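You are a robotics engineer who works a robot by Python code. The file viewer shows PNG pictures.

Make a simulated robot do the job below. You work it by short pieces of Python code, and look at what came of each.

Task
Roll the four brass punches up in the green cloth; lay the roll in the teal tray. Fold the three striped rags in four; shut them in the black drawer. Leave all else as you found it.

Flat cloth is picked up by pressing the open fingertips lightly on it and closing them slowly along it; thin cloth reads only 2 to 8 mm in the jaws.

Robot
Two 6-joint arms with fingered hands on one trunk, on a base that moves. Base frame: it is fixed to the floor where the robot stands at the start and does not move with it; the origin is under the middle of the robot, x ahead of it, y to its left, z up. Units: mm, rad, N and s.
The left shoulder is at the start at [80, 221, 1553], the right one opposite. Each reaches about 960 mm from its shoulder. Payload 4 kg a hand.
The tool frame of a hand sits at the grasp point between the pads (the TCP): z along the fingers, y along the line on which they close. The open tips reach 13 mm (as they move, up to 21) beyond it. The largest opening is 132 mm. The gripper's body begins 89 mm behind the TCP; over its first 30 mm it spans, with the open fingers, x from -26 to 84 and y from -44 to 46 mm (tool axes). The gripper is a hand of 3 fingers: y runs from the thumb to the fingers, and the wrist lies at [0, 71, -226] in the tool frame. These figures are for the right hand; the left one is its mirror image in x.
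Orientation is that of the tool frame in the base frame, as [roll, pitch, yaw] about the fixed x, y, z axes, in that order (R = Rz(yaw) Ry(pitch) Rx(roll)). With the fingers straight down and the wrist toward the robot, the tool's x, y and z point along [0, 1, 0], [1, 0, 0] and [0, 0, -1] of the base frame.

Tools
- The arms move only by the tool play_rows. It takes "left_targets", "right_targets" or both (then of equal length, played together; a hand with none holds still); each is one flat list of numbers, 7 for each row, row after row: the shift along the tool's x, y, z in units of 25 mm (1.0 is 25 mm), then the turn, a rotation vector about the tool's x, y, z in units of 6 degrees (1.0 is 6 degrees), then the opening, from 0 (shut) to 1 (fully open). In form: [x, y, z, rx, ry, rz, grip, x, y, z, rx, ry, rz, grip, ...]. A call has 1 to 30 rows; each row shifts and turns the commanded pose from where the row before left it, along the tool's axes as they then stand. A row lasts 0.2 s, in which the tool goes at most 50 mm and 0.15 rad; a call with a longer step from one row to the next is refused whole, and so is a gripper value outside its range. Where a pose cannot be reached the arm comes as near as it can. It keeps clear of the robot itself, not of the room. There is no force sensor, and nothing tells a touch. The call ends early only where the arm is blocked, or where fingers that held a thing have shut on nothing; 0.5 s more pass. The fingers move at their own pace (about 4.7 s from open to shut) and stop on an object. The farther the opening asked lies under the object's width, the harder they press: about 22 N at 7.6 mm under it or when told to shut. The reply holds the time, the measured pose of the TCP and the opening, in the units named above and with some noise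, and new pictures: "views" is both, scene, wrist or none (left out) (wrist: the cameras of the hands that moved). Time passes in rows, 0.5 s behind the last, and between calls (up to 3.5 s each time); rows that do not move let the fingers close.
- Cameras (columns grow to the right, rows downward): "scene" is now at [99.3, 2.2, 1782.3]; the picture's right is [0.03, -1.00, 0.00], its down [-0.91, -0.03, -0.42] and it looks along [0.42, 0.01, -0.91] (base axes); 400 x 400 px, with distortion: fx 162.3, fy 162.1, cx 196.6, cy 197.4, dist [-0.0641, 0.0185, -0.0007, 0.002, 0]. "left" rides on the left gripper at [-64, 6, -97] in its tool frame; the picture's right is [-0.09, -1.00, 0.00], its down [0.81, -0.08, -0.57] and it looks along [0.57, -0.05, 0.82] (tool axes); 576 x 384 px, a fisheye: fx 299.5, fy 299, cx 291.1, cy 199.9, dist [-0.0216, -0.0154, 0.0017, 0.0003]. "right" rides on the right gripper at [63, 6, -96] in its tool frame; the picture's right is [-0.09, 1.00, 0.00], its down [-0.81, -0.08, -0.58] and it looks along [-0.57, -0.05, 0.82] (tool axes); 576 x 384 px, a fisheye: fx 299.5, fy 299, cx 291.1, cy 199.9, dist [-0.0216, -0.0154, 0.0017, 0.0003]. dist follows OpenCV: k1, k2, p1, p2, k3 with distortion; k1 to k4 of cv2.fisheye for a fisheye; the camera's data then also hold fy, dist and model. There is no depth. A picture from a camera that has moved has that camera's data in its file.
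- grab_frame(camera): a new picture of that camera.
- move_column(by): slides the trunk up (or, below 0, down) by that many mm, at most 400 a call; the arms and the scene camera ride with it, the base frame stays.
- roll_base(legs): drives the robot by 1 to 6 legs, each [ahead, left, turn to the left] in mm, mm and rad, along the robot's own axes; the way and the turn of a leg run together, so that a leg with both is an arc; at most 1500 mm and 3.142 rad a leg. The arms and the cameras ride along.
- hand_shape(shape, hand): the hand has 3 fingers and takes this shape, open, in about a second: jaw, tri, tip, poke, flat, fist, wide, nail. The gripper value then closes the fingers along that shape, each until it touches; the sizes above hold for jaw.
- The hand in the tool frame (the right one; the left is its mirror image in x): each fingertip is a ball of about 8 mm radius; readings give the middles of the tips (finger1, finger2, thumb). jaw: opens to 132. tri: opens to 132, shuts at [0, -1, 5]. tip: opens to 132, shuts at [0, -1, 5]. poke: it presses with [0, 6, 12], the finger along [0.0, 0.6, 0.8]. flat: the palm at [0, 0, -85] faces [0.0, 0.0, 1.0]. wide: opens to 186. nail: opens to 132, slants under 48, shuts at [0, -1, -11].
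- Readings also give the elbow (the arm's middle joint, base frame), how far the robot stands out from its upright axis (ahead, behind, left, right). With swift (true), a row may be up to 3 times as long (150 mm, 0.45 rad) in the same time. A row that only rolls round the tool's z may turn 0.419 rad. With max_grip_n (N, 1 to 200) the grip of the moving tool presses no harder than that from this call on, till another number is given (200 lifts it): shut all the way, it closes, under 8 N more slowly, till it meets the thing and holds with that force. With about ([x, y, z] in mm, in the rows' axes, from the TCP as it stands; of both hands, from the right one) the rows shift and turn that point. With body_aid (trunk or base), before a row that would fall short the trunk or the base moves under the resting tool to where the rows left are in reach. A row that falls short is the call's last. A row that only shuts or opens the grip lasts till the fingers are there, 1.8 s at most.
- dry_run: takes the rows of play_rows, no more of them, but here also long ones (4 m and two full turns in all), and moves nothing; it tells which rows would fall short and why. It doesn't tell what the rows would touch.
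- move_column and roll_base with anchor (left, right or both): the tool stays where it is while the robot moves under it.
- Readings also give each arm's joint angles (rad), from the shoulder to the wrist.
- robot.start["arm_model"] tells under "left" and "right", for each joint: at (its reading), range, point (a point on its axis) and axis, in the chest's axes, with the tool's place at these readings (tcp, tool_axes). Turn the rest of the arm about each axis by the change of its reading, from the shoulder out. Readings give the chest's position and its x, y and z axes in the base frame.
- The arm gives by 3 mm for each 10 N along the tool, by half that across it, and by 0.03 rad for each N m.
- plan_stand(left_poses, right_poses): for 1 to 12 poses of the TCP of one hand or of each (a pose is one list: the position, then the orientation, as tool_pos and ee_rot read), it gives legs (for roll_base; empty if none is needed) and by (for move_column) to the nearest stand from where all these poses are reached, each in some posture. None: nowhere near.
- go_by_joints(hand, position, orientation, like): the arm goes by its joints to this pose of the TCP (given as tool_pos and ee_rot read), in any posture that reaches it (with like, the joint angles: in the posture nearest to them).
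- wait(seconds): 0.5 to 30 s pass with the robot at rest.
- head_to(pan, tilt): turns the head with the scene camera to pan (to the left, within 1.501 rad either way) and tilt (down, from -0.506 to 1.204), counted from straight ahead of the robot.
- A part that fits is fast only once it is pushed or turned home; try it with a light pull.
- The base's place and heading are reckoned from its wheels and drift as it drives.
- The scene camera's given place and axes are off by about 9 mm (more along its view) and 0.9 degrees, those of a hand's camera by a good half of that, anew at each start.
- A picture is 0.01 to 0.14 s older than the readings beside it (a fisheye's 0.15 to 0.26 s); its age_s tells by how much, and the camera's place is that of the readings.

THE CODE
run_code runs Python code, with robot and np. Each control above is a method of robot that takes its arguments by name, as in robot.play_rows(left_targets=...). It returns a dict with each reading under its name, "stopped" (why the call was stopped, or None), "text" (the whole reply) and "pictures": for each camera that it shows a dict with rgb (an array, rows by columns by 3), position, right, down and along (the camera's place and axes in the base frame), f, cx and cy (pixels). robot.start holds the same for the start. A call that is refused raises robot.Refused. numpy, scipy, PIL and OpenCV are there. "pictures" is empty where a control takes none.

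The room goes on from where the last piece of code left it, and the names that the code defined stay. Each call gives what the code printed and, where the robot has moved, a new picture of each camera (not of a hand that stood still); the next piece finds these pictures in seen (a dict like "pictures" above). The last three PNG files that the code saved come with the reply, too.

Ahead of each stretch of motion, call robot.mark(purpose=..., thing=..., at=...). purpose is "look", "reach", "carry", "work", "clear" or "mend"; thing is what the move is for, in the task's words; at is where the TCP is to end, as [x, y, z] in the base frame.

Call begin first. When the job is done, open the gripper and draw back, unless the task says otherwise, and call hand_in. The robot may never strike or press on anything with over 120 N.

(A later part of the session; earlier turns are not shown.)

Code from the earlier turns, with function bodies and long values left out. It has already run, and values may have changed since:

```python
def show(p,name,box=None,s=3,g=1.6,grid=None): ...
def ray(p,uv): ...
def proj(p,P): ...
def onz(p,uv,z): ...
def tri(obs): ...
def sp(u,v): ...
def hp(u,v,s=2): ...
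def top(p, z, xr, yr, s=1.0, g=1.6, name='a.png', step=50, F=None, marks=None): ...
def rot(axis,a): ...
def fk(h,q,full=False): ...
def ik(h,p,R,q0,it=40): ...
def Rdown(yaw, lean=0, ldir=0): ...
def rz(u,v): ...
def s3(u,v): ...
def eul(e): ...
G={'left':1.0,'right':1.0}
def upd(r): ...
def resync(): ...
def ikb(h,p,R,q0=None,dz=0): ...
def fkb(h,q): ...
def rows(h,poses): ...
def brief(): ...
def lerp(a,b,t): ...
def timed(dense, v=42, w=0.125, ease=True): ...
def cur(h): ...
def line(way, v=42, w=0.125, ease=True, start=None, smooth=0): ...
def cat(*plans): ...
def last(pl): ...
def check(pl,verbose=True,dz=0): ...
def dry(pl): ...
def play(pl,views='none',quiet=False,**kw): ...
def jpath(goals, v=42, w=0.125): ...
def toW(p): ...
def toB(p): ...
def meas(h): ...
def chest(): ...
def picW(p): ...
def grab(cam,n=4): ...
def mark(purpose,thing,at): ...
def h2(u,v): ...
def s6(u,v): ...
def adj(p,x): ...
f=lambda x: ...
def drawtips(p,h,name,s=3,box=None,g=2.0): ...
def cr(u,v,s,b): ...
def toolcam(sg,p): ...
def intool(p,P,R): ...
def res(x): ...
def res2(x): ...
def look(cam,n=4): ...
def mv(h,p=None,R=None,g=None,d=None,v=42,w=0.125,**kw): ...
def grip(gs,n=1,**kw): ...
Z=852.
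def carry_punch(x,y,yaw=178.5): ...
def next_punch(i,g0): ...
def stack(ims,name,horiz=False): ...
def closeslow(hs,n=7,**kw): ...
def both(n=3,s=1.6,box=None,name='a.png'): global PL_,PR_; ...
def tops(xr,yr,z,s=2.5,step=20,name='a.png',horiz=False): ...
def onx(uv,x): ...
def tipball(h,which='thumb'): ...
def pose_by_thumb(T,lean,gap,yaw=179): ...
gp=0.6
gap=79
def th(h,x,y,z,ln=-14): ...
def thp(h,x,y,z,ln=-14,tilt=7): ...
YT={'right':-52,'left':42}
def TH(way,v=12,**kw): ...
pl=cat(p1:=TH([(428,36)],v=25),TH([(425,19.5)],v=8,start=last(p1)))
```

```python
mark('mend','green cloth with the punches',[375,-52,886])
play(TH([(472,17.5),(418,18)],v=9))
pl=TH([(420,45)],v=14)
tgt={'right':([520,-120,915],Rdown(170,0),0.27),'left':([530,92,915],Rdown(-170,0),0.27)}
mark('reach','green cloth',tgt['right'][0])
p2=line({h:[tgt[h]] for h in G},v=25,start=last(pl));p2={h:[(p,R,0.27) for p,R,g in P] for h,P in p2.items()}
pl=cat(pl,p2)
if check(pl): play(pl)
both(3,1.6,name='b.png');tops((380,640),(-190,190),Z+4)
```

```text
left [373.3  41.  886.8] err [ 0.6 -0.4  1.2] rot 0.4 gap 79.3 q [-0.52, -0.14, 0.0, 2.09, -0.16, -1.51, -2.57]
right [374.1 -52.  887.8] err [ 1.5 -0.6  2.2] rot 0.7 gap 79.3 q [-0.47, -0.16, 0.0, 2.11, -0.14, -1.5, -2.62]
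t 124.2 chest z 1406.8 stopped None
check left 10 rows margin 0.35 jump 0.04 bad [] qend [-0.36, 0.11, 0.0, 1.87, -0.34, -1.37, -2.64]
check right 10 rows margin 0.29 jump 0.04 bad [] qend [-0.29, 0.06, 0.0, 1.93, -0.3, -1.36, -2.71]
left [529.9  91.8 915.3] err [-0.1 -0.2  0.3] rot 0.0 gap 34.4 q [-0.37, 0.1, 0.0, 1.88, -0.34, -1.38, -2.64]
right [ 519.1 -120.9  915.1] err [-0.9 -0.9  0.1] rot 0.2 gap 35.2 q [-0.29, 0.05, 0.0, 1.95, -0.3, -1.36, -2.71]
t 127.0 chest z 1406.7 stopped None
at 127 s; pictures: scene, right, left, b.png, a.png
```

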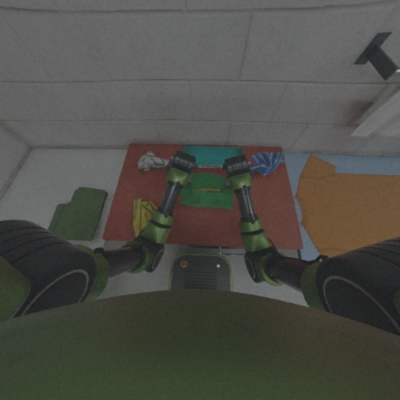

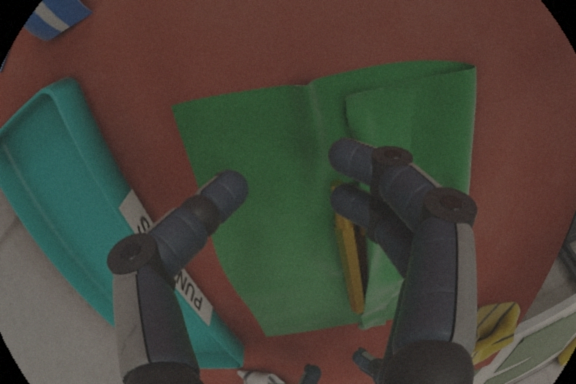

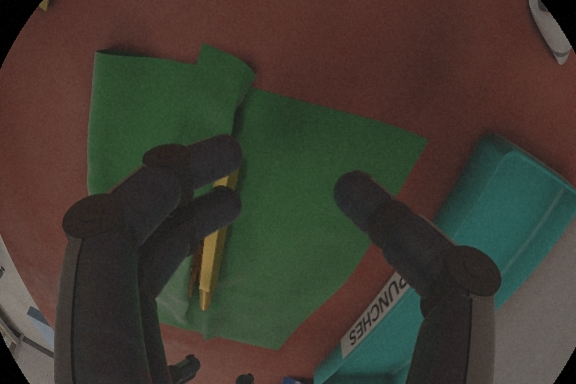

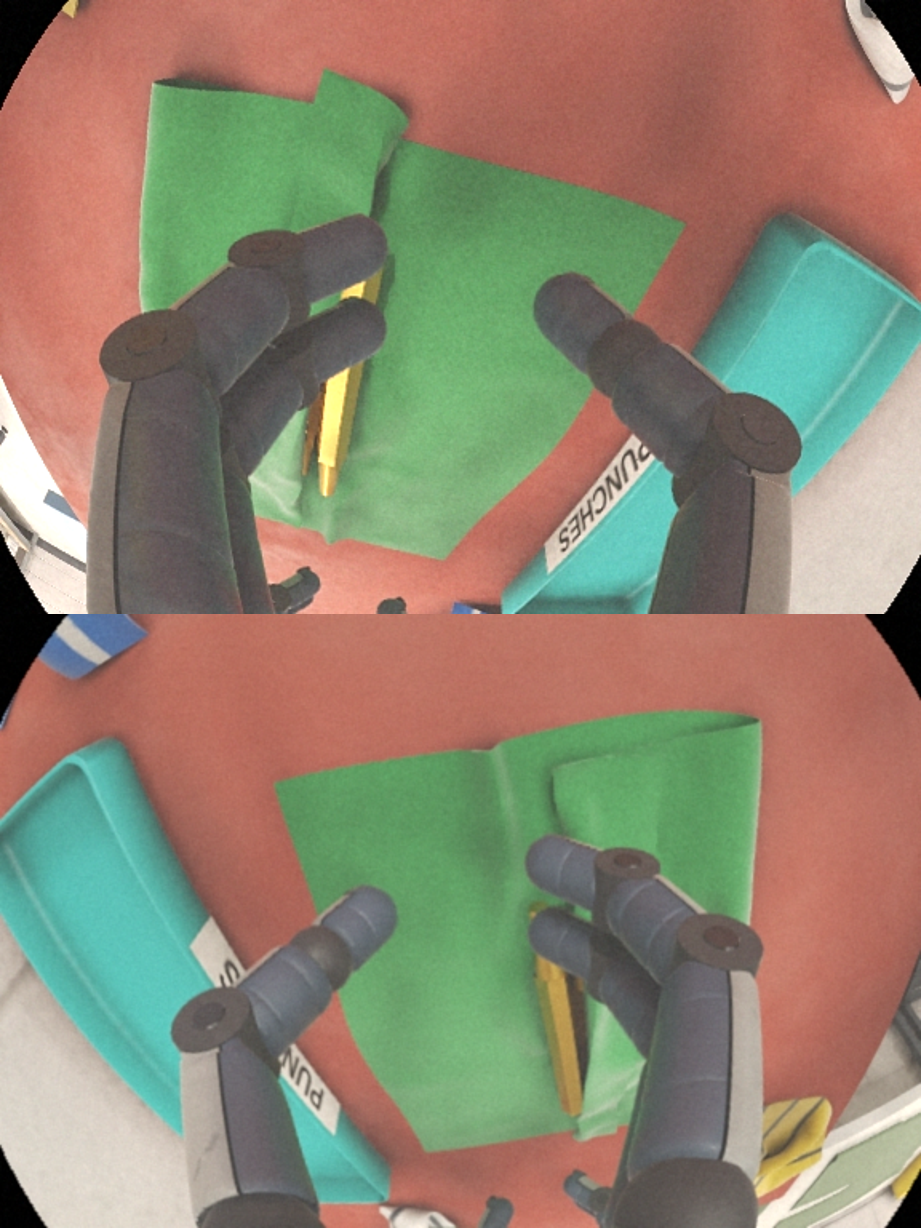

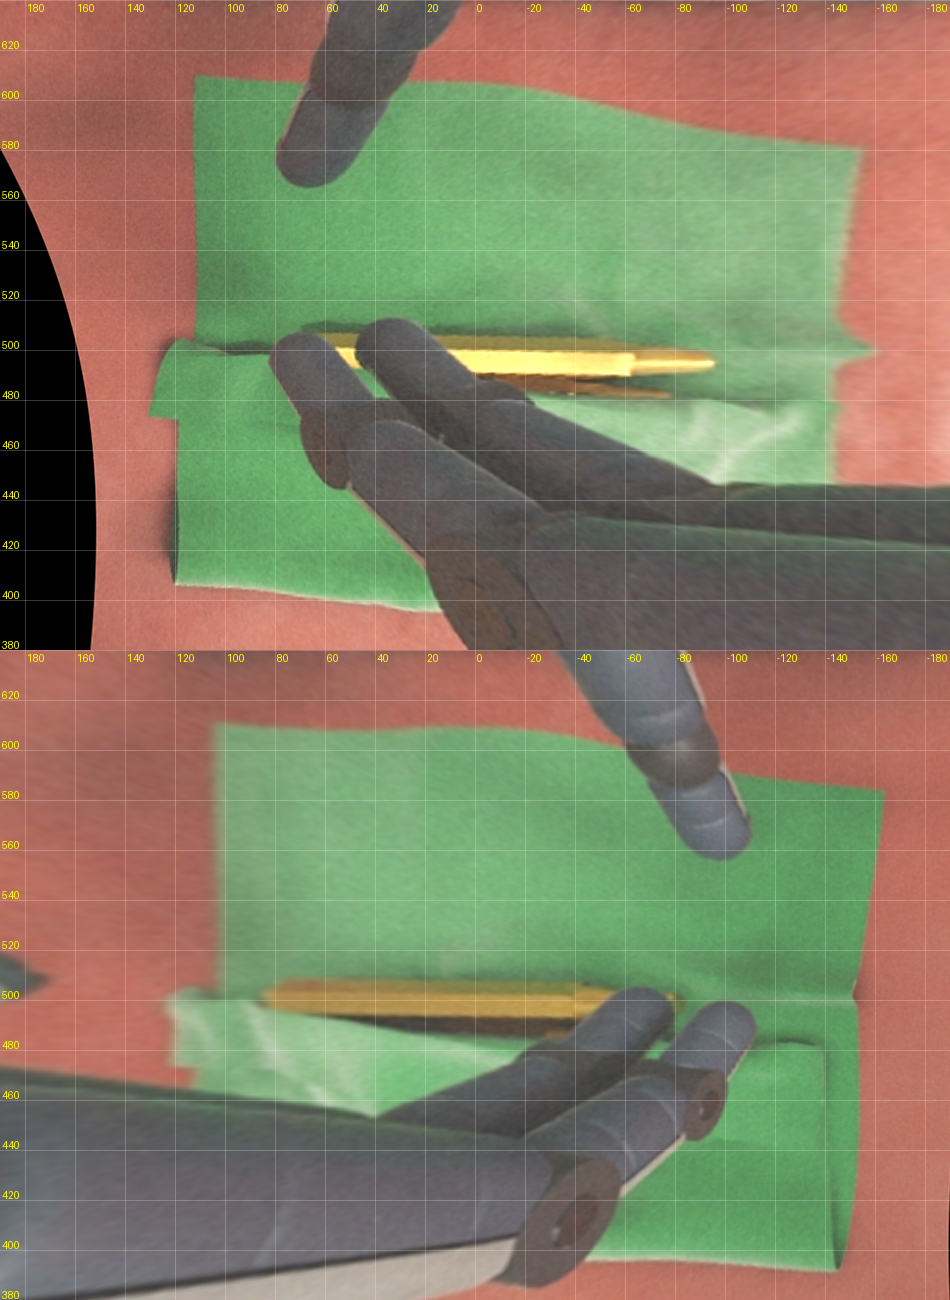

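```python
def pinch(T,g,n=None,press=3.0,look_=False,v=25):
    # T: {hand:(x,y,yaw[,layers_mm])}; comes down from above, presses, closes slowly
    zs={h:Z+13-press+(t[3] if len(t)>3 else 0) for h,t in T.items()}
    R={h:Rdown(t[2],1.0,t[2]) for h,t in T.items()}
    pl=line({h:[([t[0],t[1],zs[h]+22],R[h],g)] for h,t in T.items()},v=v);pl={h:[(p,Q,g) for p,Q,_ in P] for h,P in pl.items()}
    pl=cat(pl,line({h:[([t[0],t[1],zs[h]],R[h],g)] for h,t in T.items()},v=8,start=last(pl)))
    if not check(pl,False): return False
    if not play(pl): return False
    return closeslow(list(T),n or max(4,int(g*132/4.5)))
mark('work','green cloth',[557,-128,862])
pinch({'right':(557,-128,173),'left':(577,88,-178)},0.27)
both(3,3,(120,60,460,280))
```

```text
left [577.4  86.8 865. ] err [ 0.4 -1.2  3. ] rot 0.4 gap 34.6 q [-0.31, 0.19, 0.0, 1.62, -0.23, -1.17, -2.78]
right [ 556.6 -128.7  865. ] err [-0.4 -0.7  3. ] rot 0.3 gap 35.5 q [-0.23, 0.11, 0.0, 1.73, -0.24, -1.19, -2.77]
t 128.9 chest z 1407.0 stopped None
left [577.1  86.9 862.7] err [ 0.1 -1.1  0.7] rot 0.3 gap 2.7 q [-0.31, 0.19, 0.0, 1.62, -0.23, -1.17, -2.77]
right [ 556.4 -128.6  862.6] err [-0.6 -0.6  0.6] rot 0.1 gap 6.8 q [-0.23, 0.11, 0.0, 1.72, -0.24, -1.19, -2.77]
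t 131.3 chest z 1406.8 stopped None
at 132 s; pictures: scene, right, left, a.png
```

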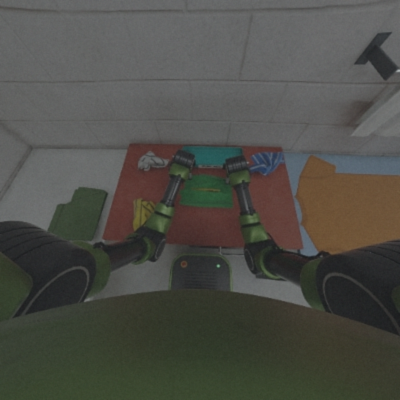

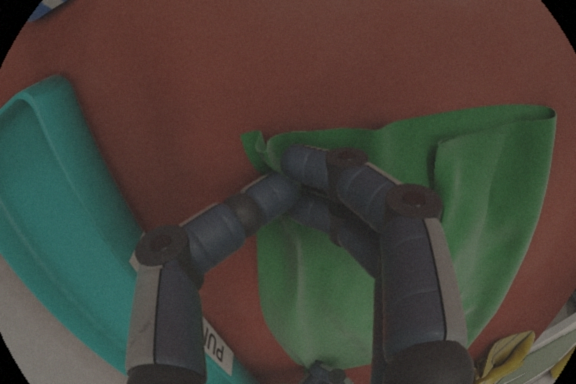

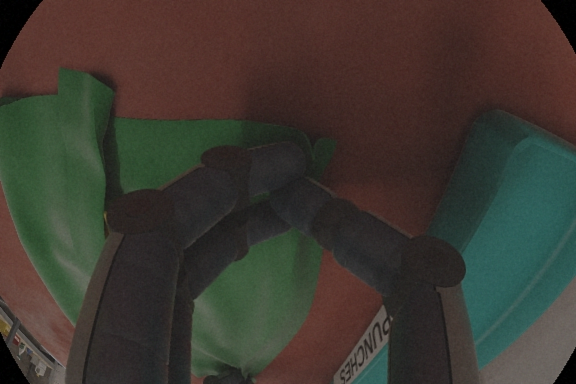

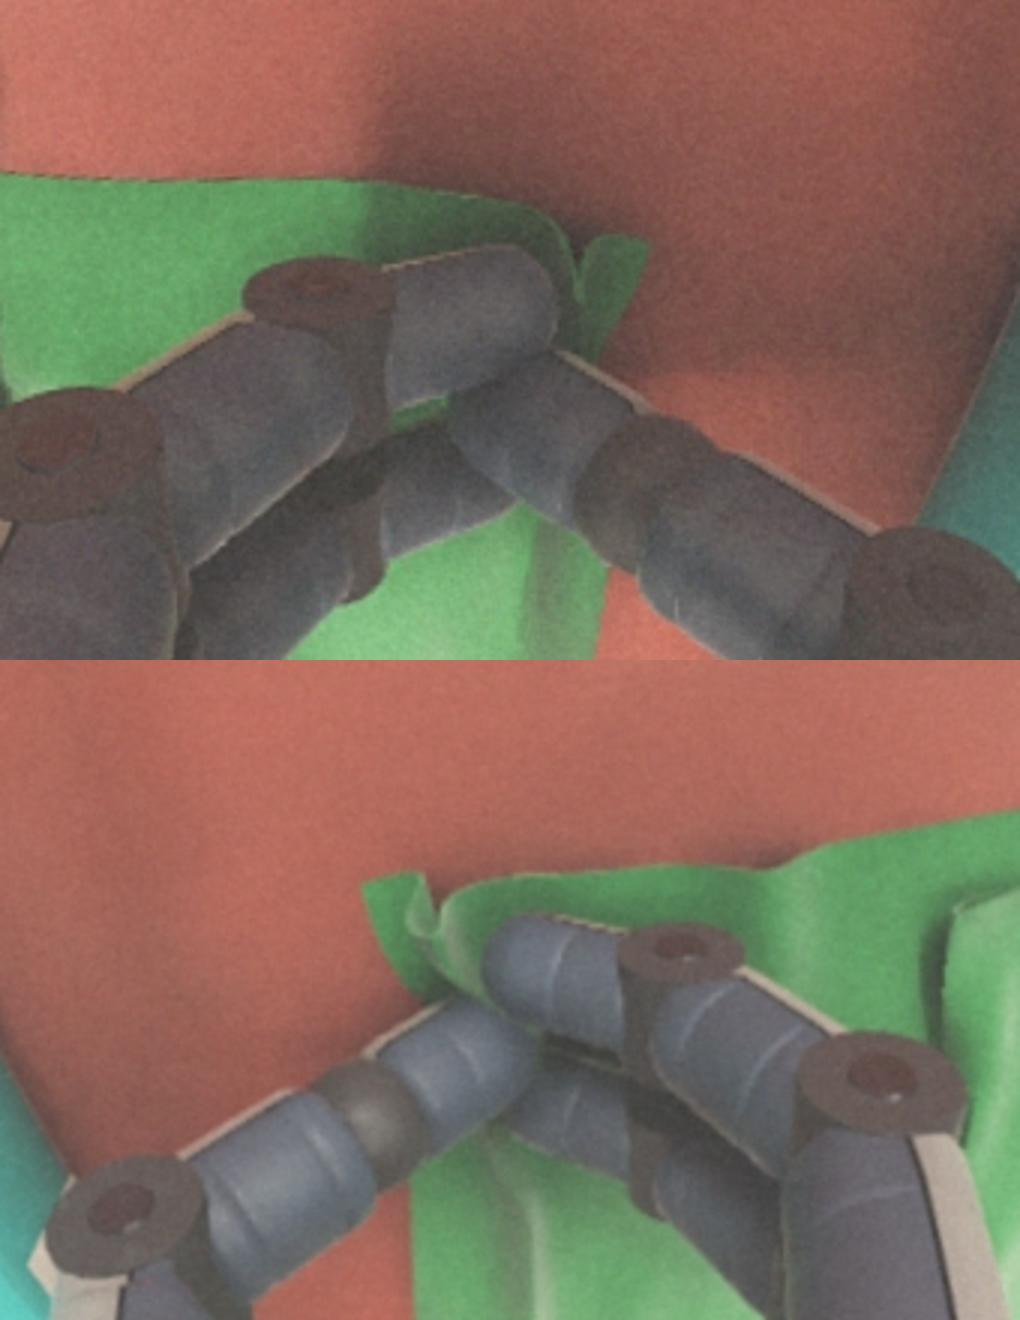

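```python
mark('work','green cloth',[470,-128,945])
def two(way,v=12,smooth=6,**kw):
    pl=line(way,v=v,smooth=smooth)
    if check(pl,False): return play(pl,**kw)
two({'right':[([545,-128,890],Rdown(173,2),0),([512,-127,922],Rdown(173,4),0),([480,-126,943],Rdown(173,6),0)],
'left':[([563,88,890],Rdown(-178,2),0),([526,89,922],Rdown(-178,4),0),([490,90,943],Rdown(-178,6),0)]})
both(3,1.6,name='b.png');tops((340,600),(-190,190),Z+6)
```

```text
left [490.4  89.1 942.6] err [ 0.4 -0.9 -0.4] rot 0.3 gap 2.2 q [-0.41, -0.04, 0.0, 2.1, -0.32, -1.33, -2.74]
right [ 480.2 -126.9  942.7] err [ 0.2 -0.9 -0.3] rot 0.4 gap 5.2 q [-0.31, -0.09, 0.0, 2.17, -0.3, -1.33, -2.74]
t 134.7 chest z 1406.7 stopped None
at 135 s; pictures: scene, right, left, b.png, a.png
```

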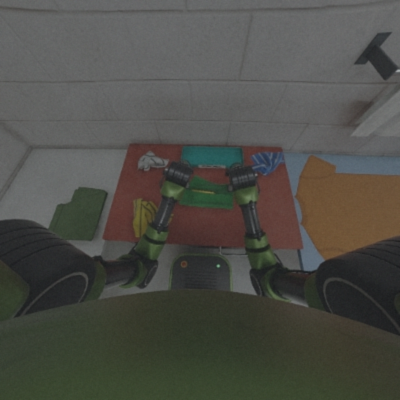

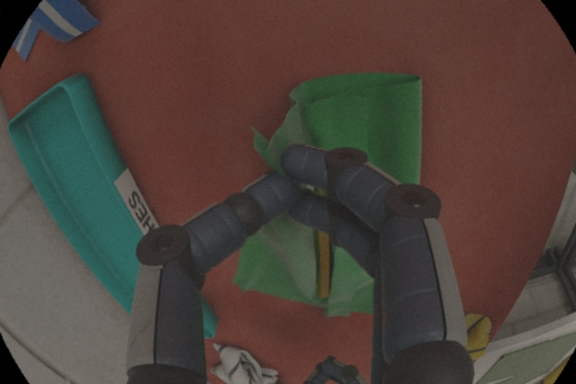

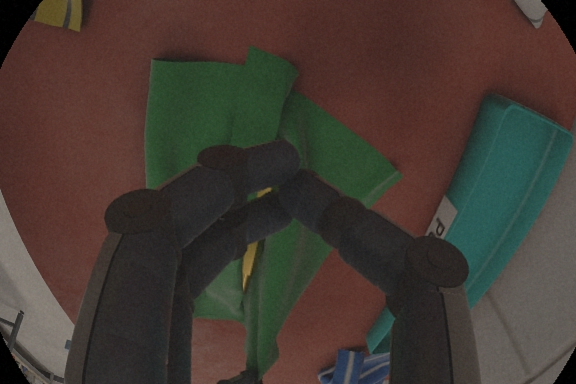

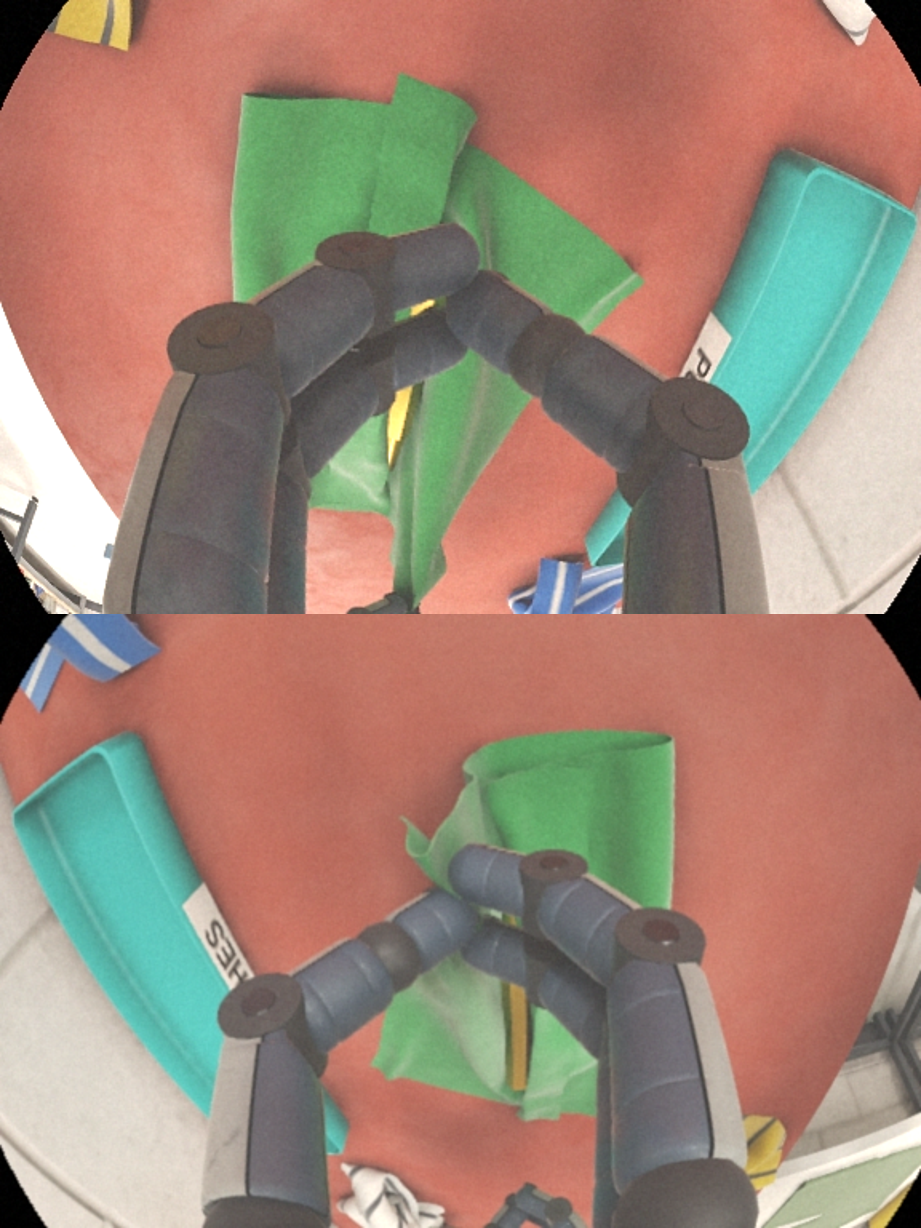

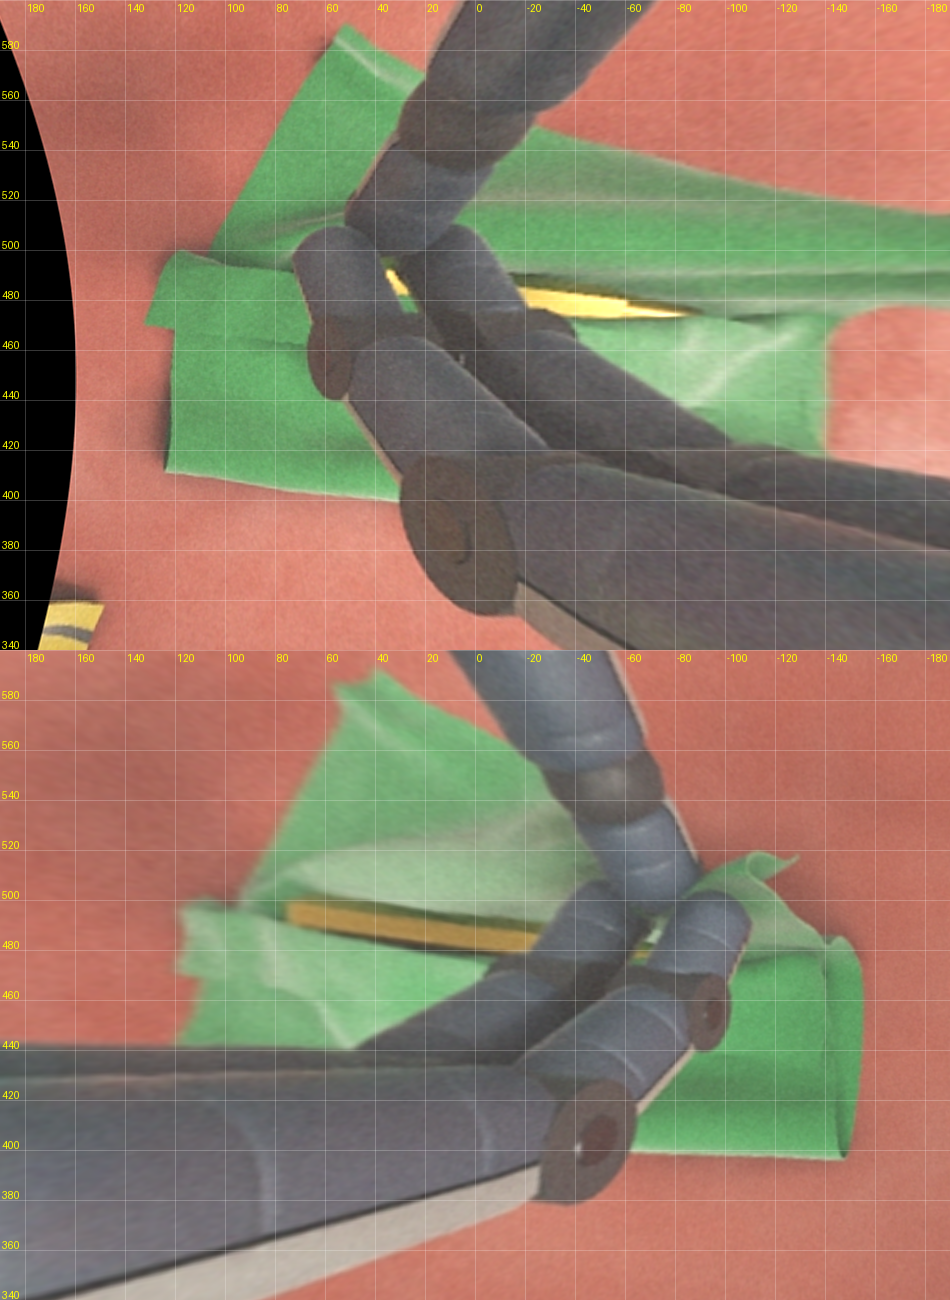

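```python
mark('mend','green cloth',[550,52,862])
pl=line({'right':[([510,-122,915],Rdown(173,4),0)],'left':[([548,55,900],Rdown(-183,1),0.34)]},v=10);pl['left']=[(p,R,0.34) for p,R,g in pl['left']]
if check(pl): play(pl)
both(3,1.6,name='b.png');tops((400,640),(-100,160),Z+2,3.5,horiz=True)
```

```text
check right 10 rows margin 0.26 jump 0.02 bad [] qend [-0.29, -0.02, 0.0, 2.0, -0.29, -1.28, -2.74]
check left 10 rows margin 0.20 jump 0.04 bad [] qend [-0.4, 0.15, 0.0, 1.78, -0.24, -1.25, -2.8]
left [548.2  54.5 900. ] err [ 0.2 -0.5  0. ] rot 0.2 gap 45.4 q [-0.4, 0.14, 0.0, 1.78, -0.24, -1.25, -2.8]
right [ 509.9 -123.1  914.9] err [-0.1 -1.1 -0.1] rot 0.4 gap 5.2 q [-0.29, -0.03, 0.0, 2.02, -0.29, -1.27, -2.74]
t 137.2 chest z 1406.7 stopped None
at 137 s; pictures: scene, right, left, b.png, a.png
```

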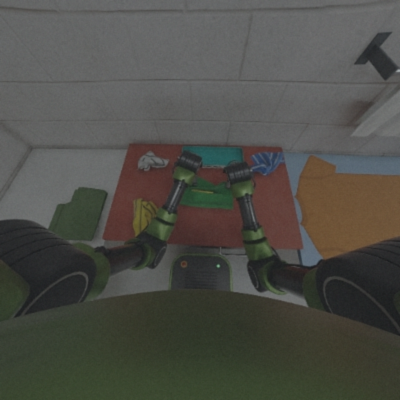

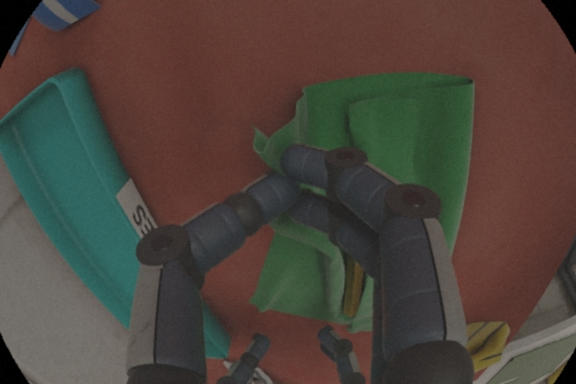

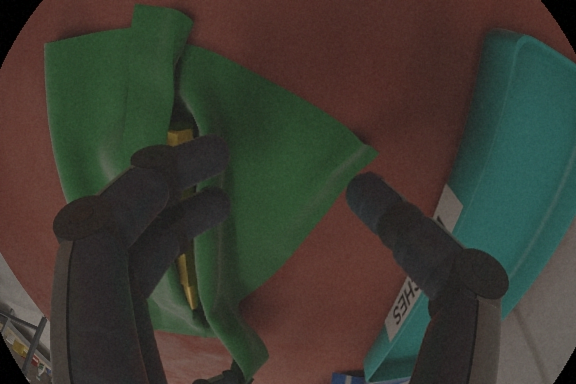

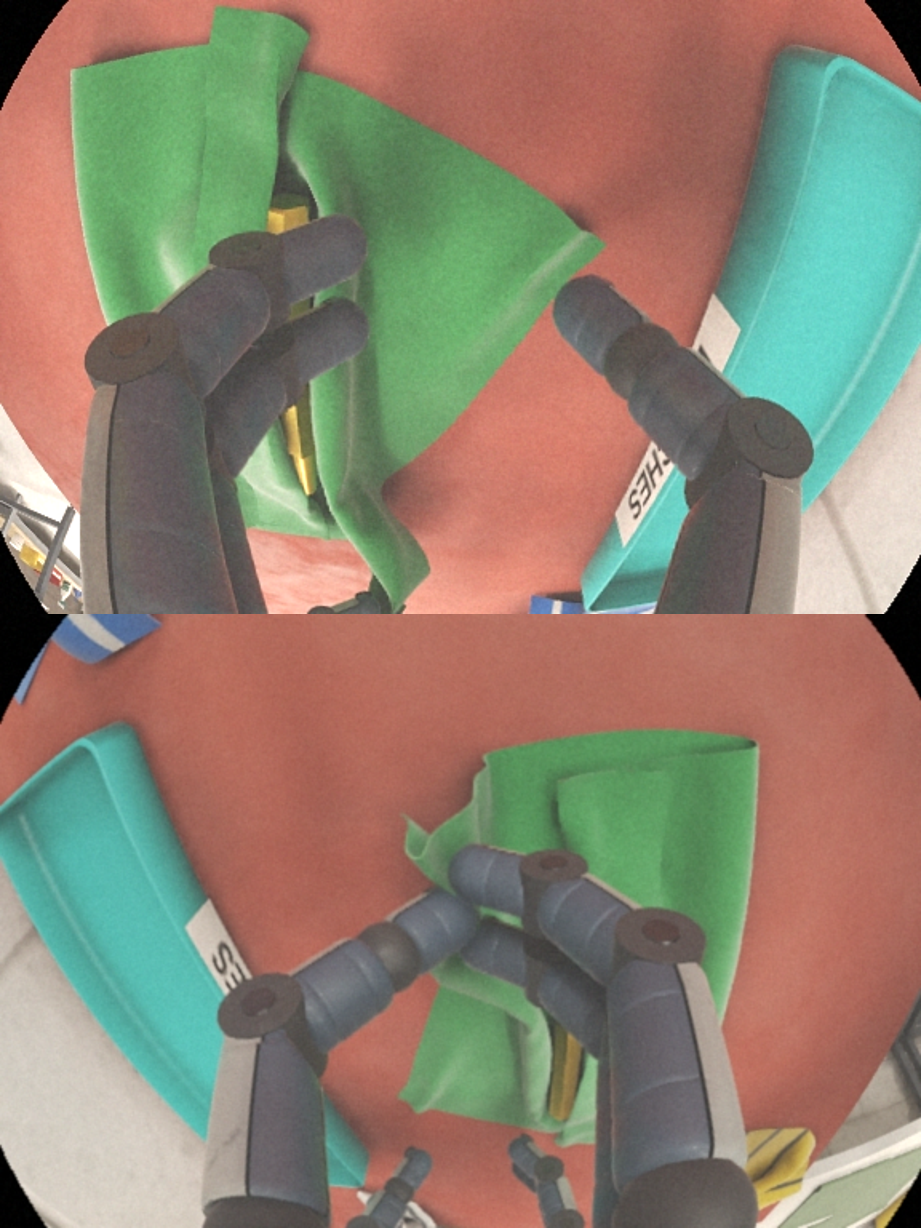

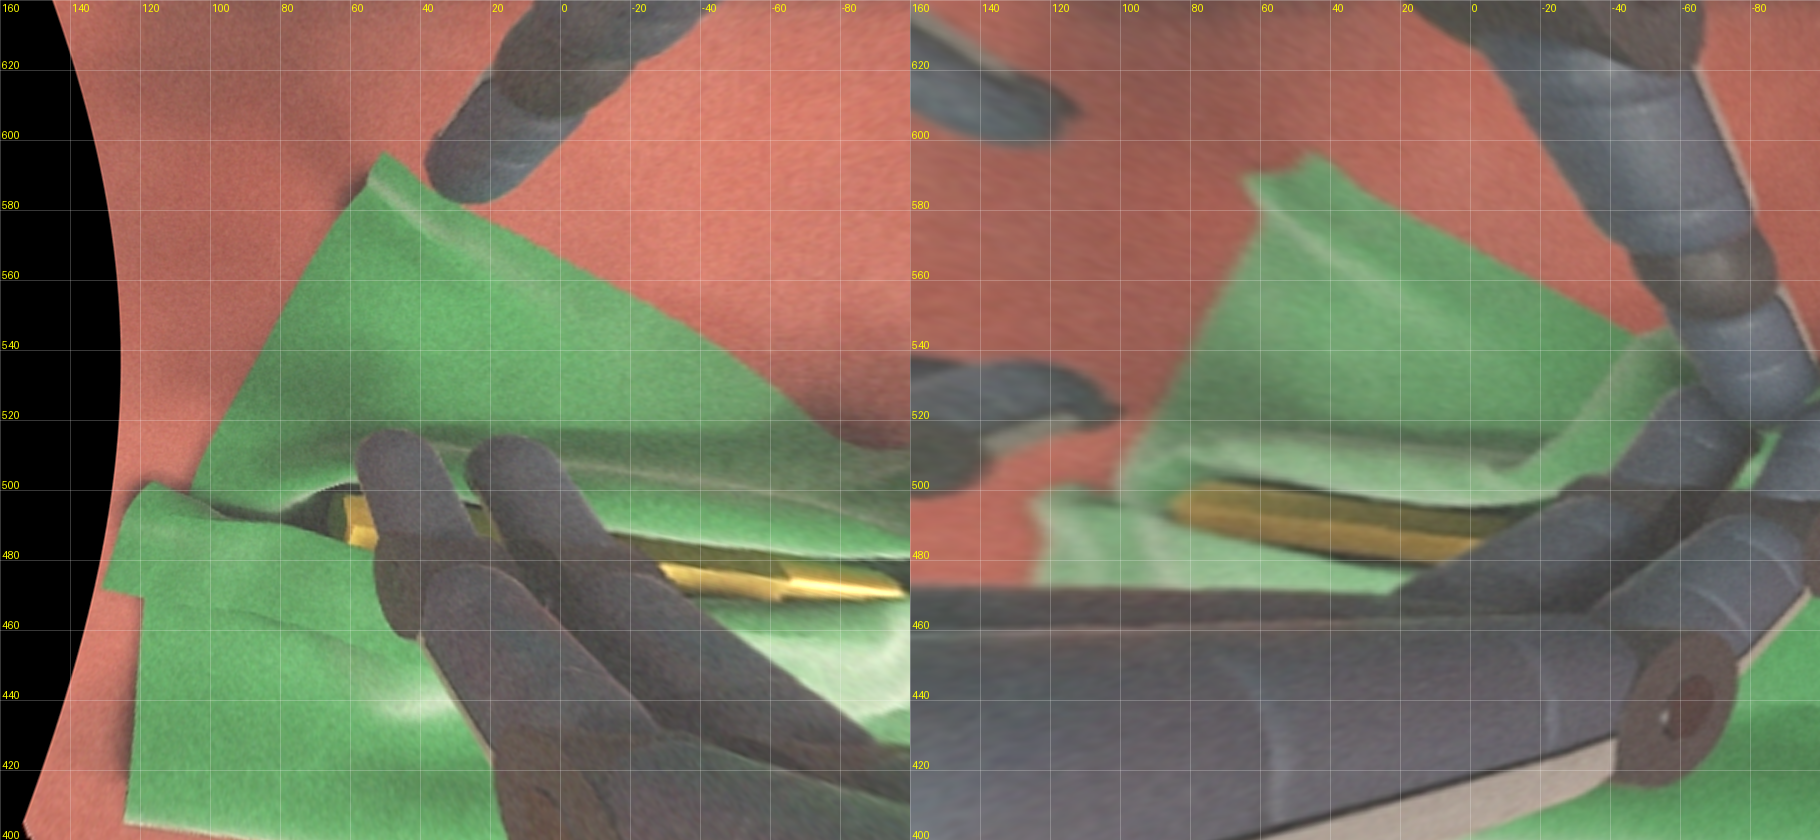

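```python
pinch({'left':(552,51,-186)},0.35,press=3.5)
two({'left':[([548,60,885],Rdown(-184,2),0)]},v=8)
both(3,1.6)
```

```text
left [552.4  50.  864.6] err [ 0.4 -1.   3.1] rot 0.4 gap 46.0 q [-0.39, 0.16, 0.0, 1.67, -0.2, -1.16, -2.84]
right [ 509.6 -123.1  914.6] err [-0.4 -1.1 -0.4] rot 0.3 gap 5.2 q [-0.29, -0.02, 0.0, 2.01, -0.29, -1.28, -2.74]
t 138.7 chest z 1406.8 stopped None
left [552.   50.6 862.2] err [-0.  -0.4  0.7] rot 0.1 gap 8.5 q [-0.39, 0.16, 0.0, 1.66, -0.2, -1.17, -2.84]
right [ 509.9 -123.2  914.6] err [-0.1 -1.2 -0.4] rot 0.3 gap 5.2 q [-0.29, -0.02, 0.0, 2.01, -0.29, -1.28, -2.74]
t 141.2 chest z 1406.8 stopped None
left [548.1  59.9 884.6] err [ 0.1 -0.1 -0.4] rot 0.3 gap 8.2 q [-0.39, 0.12, 0.0, 1.77, -0.24, -1.18, -2.81]
right [ 510.  -123.1  914.5] err [-0.  -1.1 -0.5] rot 0.3 gap 5.2 q [-0.29, -0.02, 0.0, 2.01, -0.29, -1.28, -2.74]
t 143.1 chest z 1406.7 stopped None
at 143 s; pictures: scene, left, a.png
```

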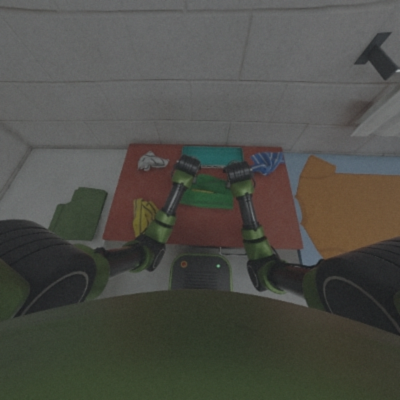

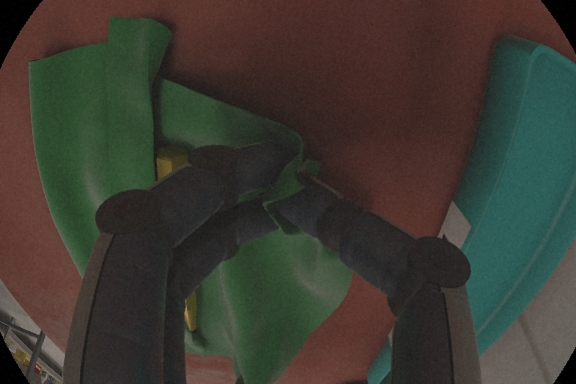

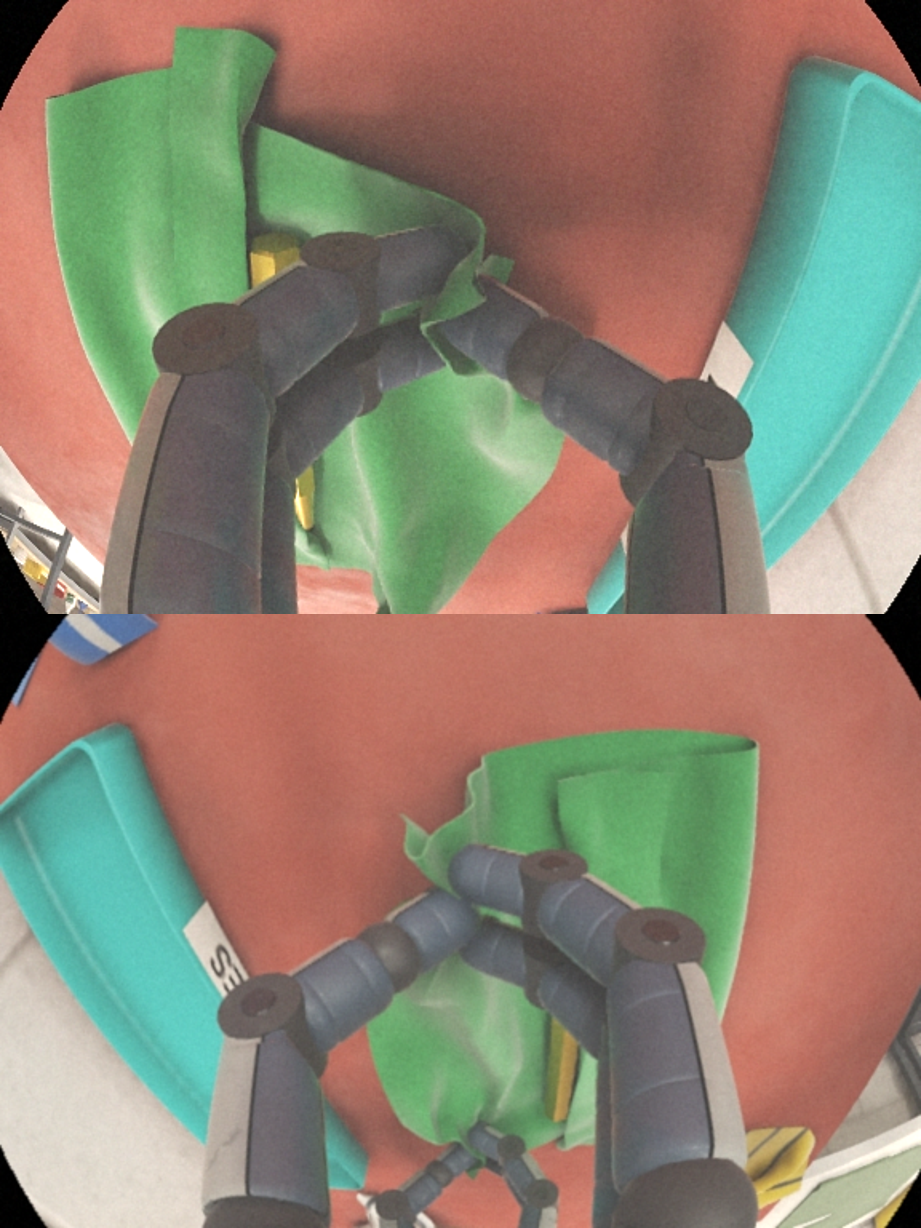

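```python
mark('work','green cloth',[458,-127,962])
two({'right':[([492,-126,932],Rdown(173,4),0),([458,-127,962],Rdown(173,6),0)],
'left':[([505,78,920],Rdown(-180,4),0),([460,80,948],Rdown(-178,6),0)]})
both(3,1.6,name='b.png');tops((340,600),(-190,190),Z+6)
```

```text
left [460.   78.8 948.3] err [ 0.  -1.2  0.3] rot 0.2 gap 5.8 q [-0.48, -0.09, 0.0, 2.18, -0.37, -1.37, -2.69]
right [ 457.4 -128.   961.7] err [-0.6 -1.  -0.3] rot 0.1 gap 5.2 q [-0.34, -0.13, 0.0, 2.26, -0.32, -1.39, -2.74]
t 145.9 chest z 1406.7 stopped None
at 146 s; pictures: scene, right, left, b.png, a.png
```

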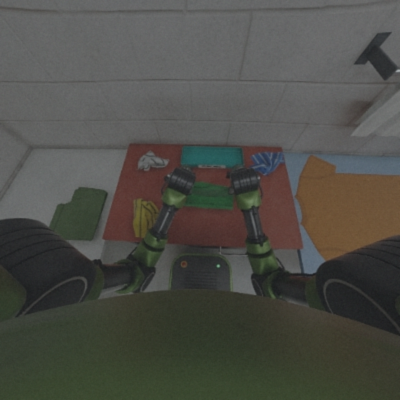

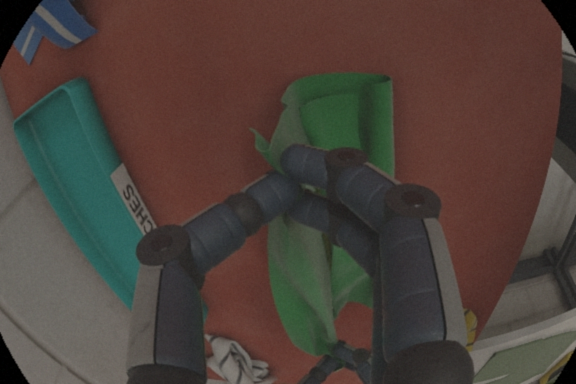

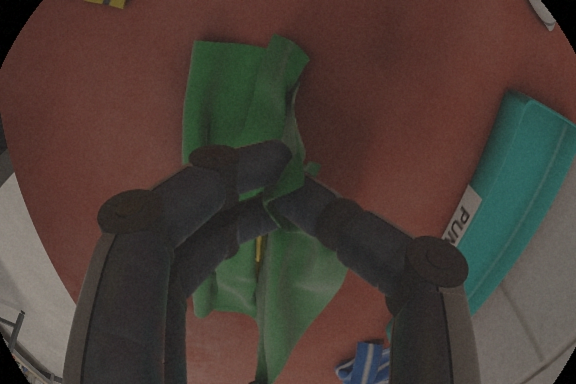

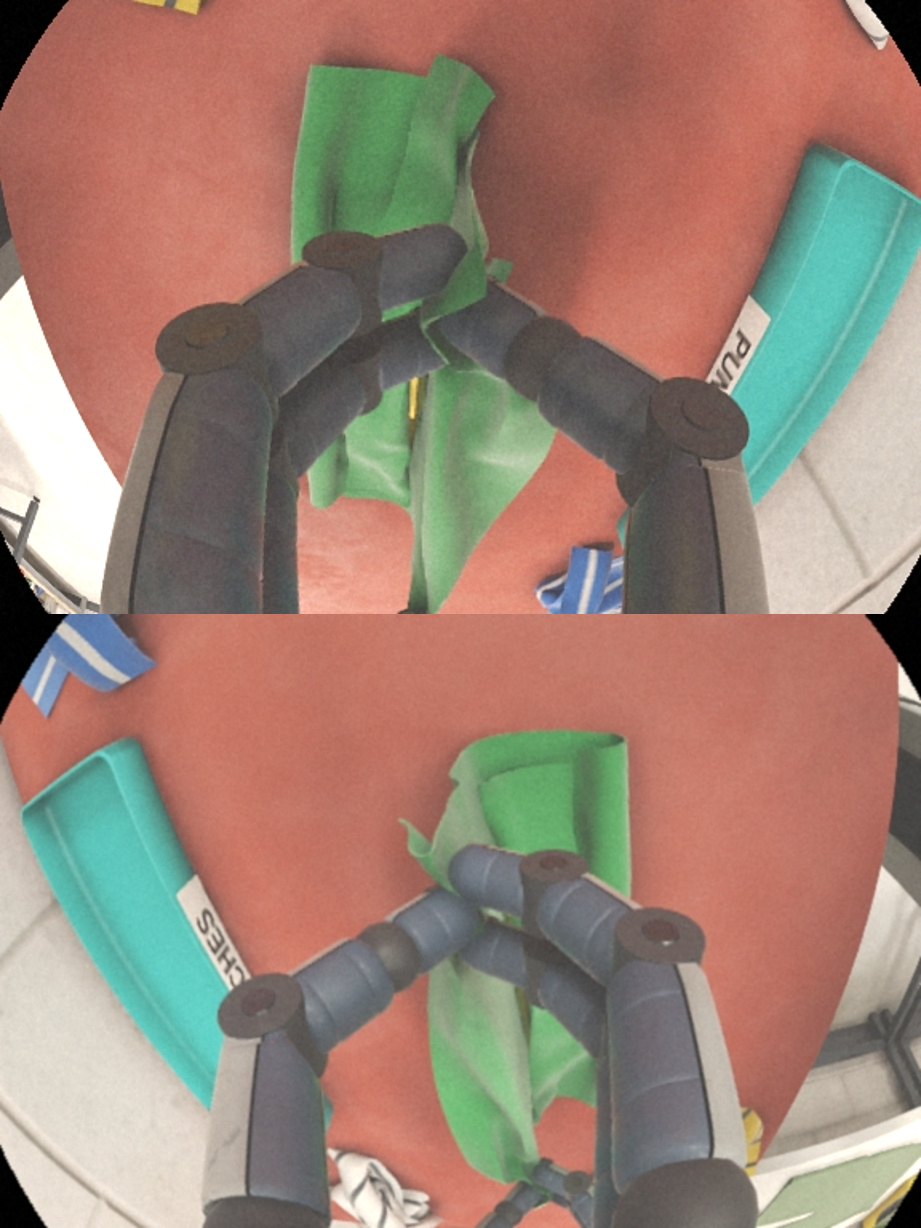

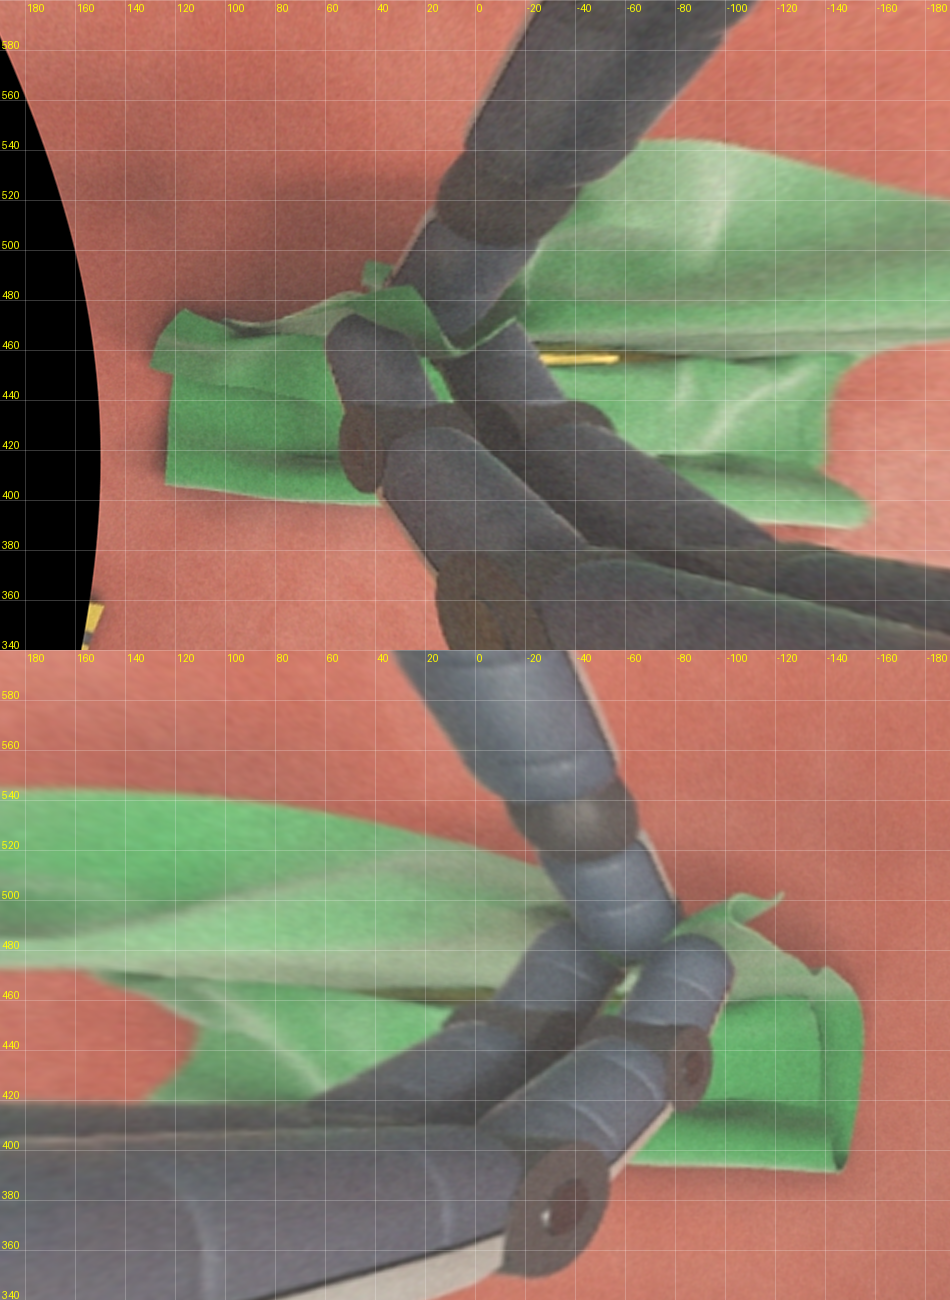

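```python
two({'right':[([430,-127,990],Rdown(173,6),0)],'left':[([432,80,978],Rdown(-178,6),0)]},v=8)
both(3,1.6,name='b.png');tops((320,560),(-190,190),Z+6)
```

```text
left [432.1  78.9 977.8] err [ 0.1 -1.1 -0.2] rot 0.2 gap 5.8 q [-0.52, -0.11, 0.0, 2.3, -0.39, -1.47, -2.69]
right [ 429.4 -127.8  989.9] err [-0.6 -0.8 -0.1] rot 0.1 gap 5.2 q [-0.37, -0.16, 0.0, 2.38, -0.34, -1.49, -2.74]
t 147.8 chest z 1406.7 stopped None
at 150 s; pictures: scene, right, left, b.png, a.png
```

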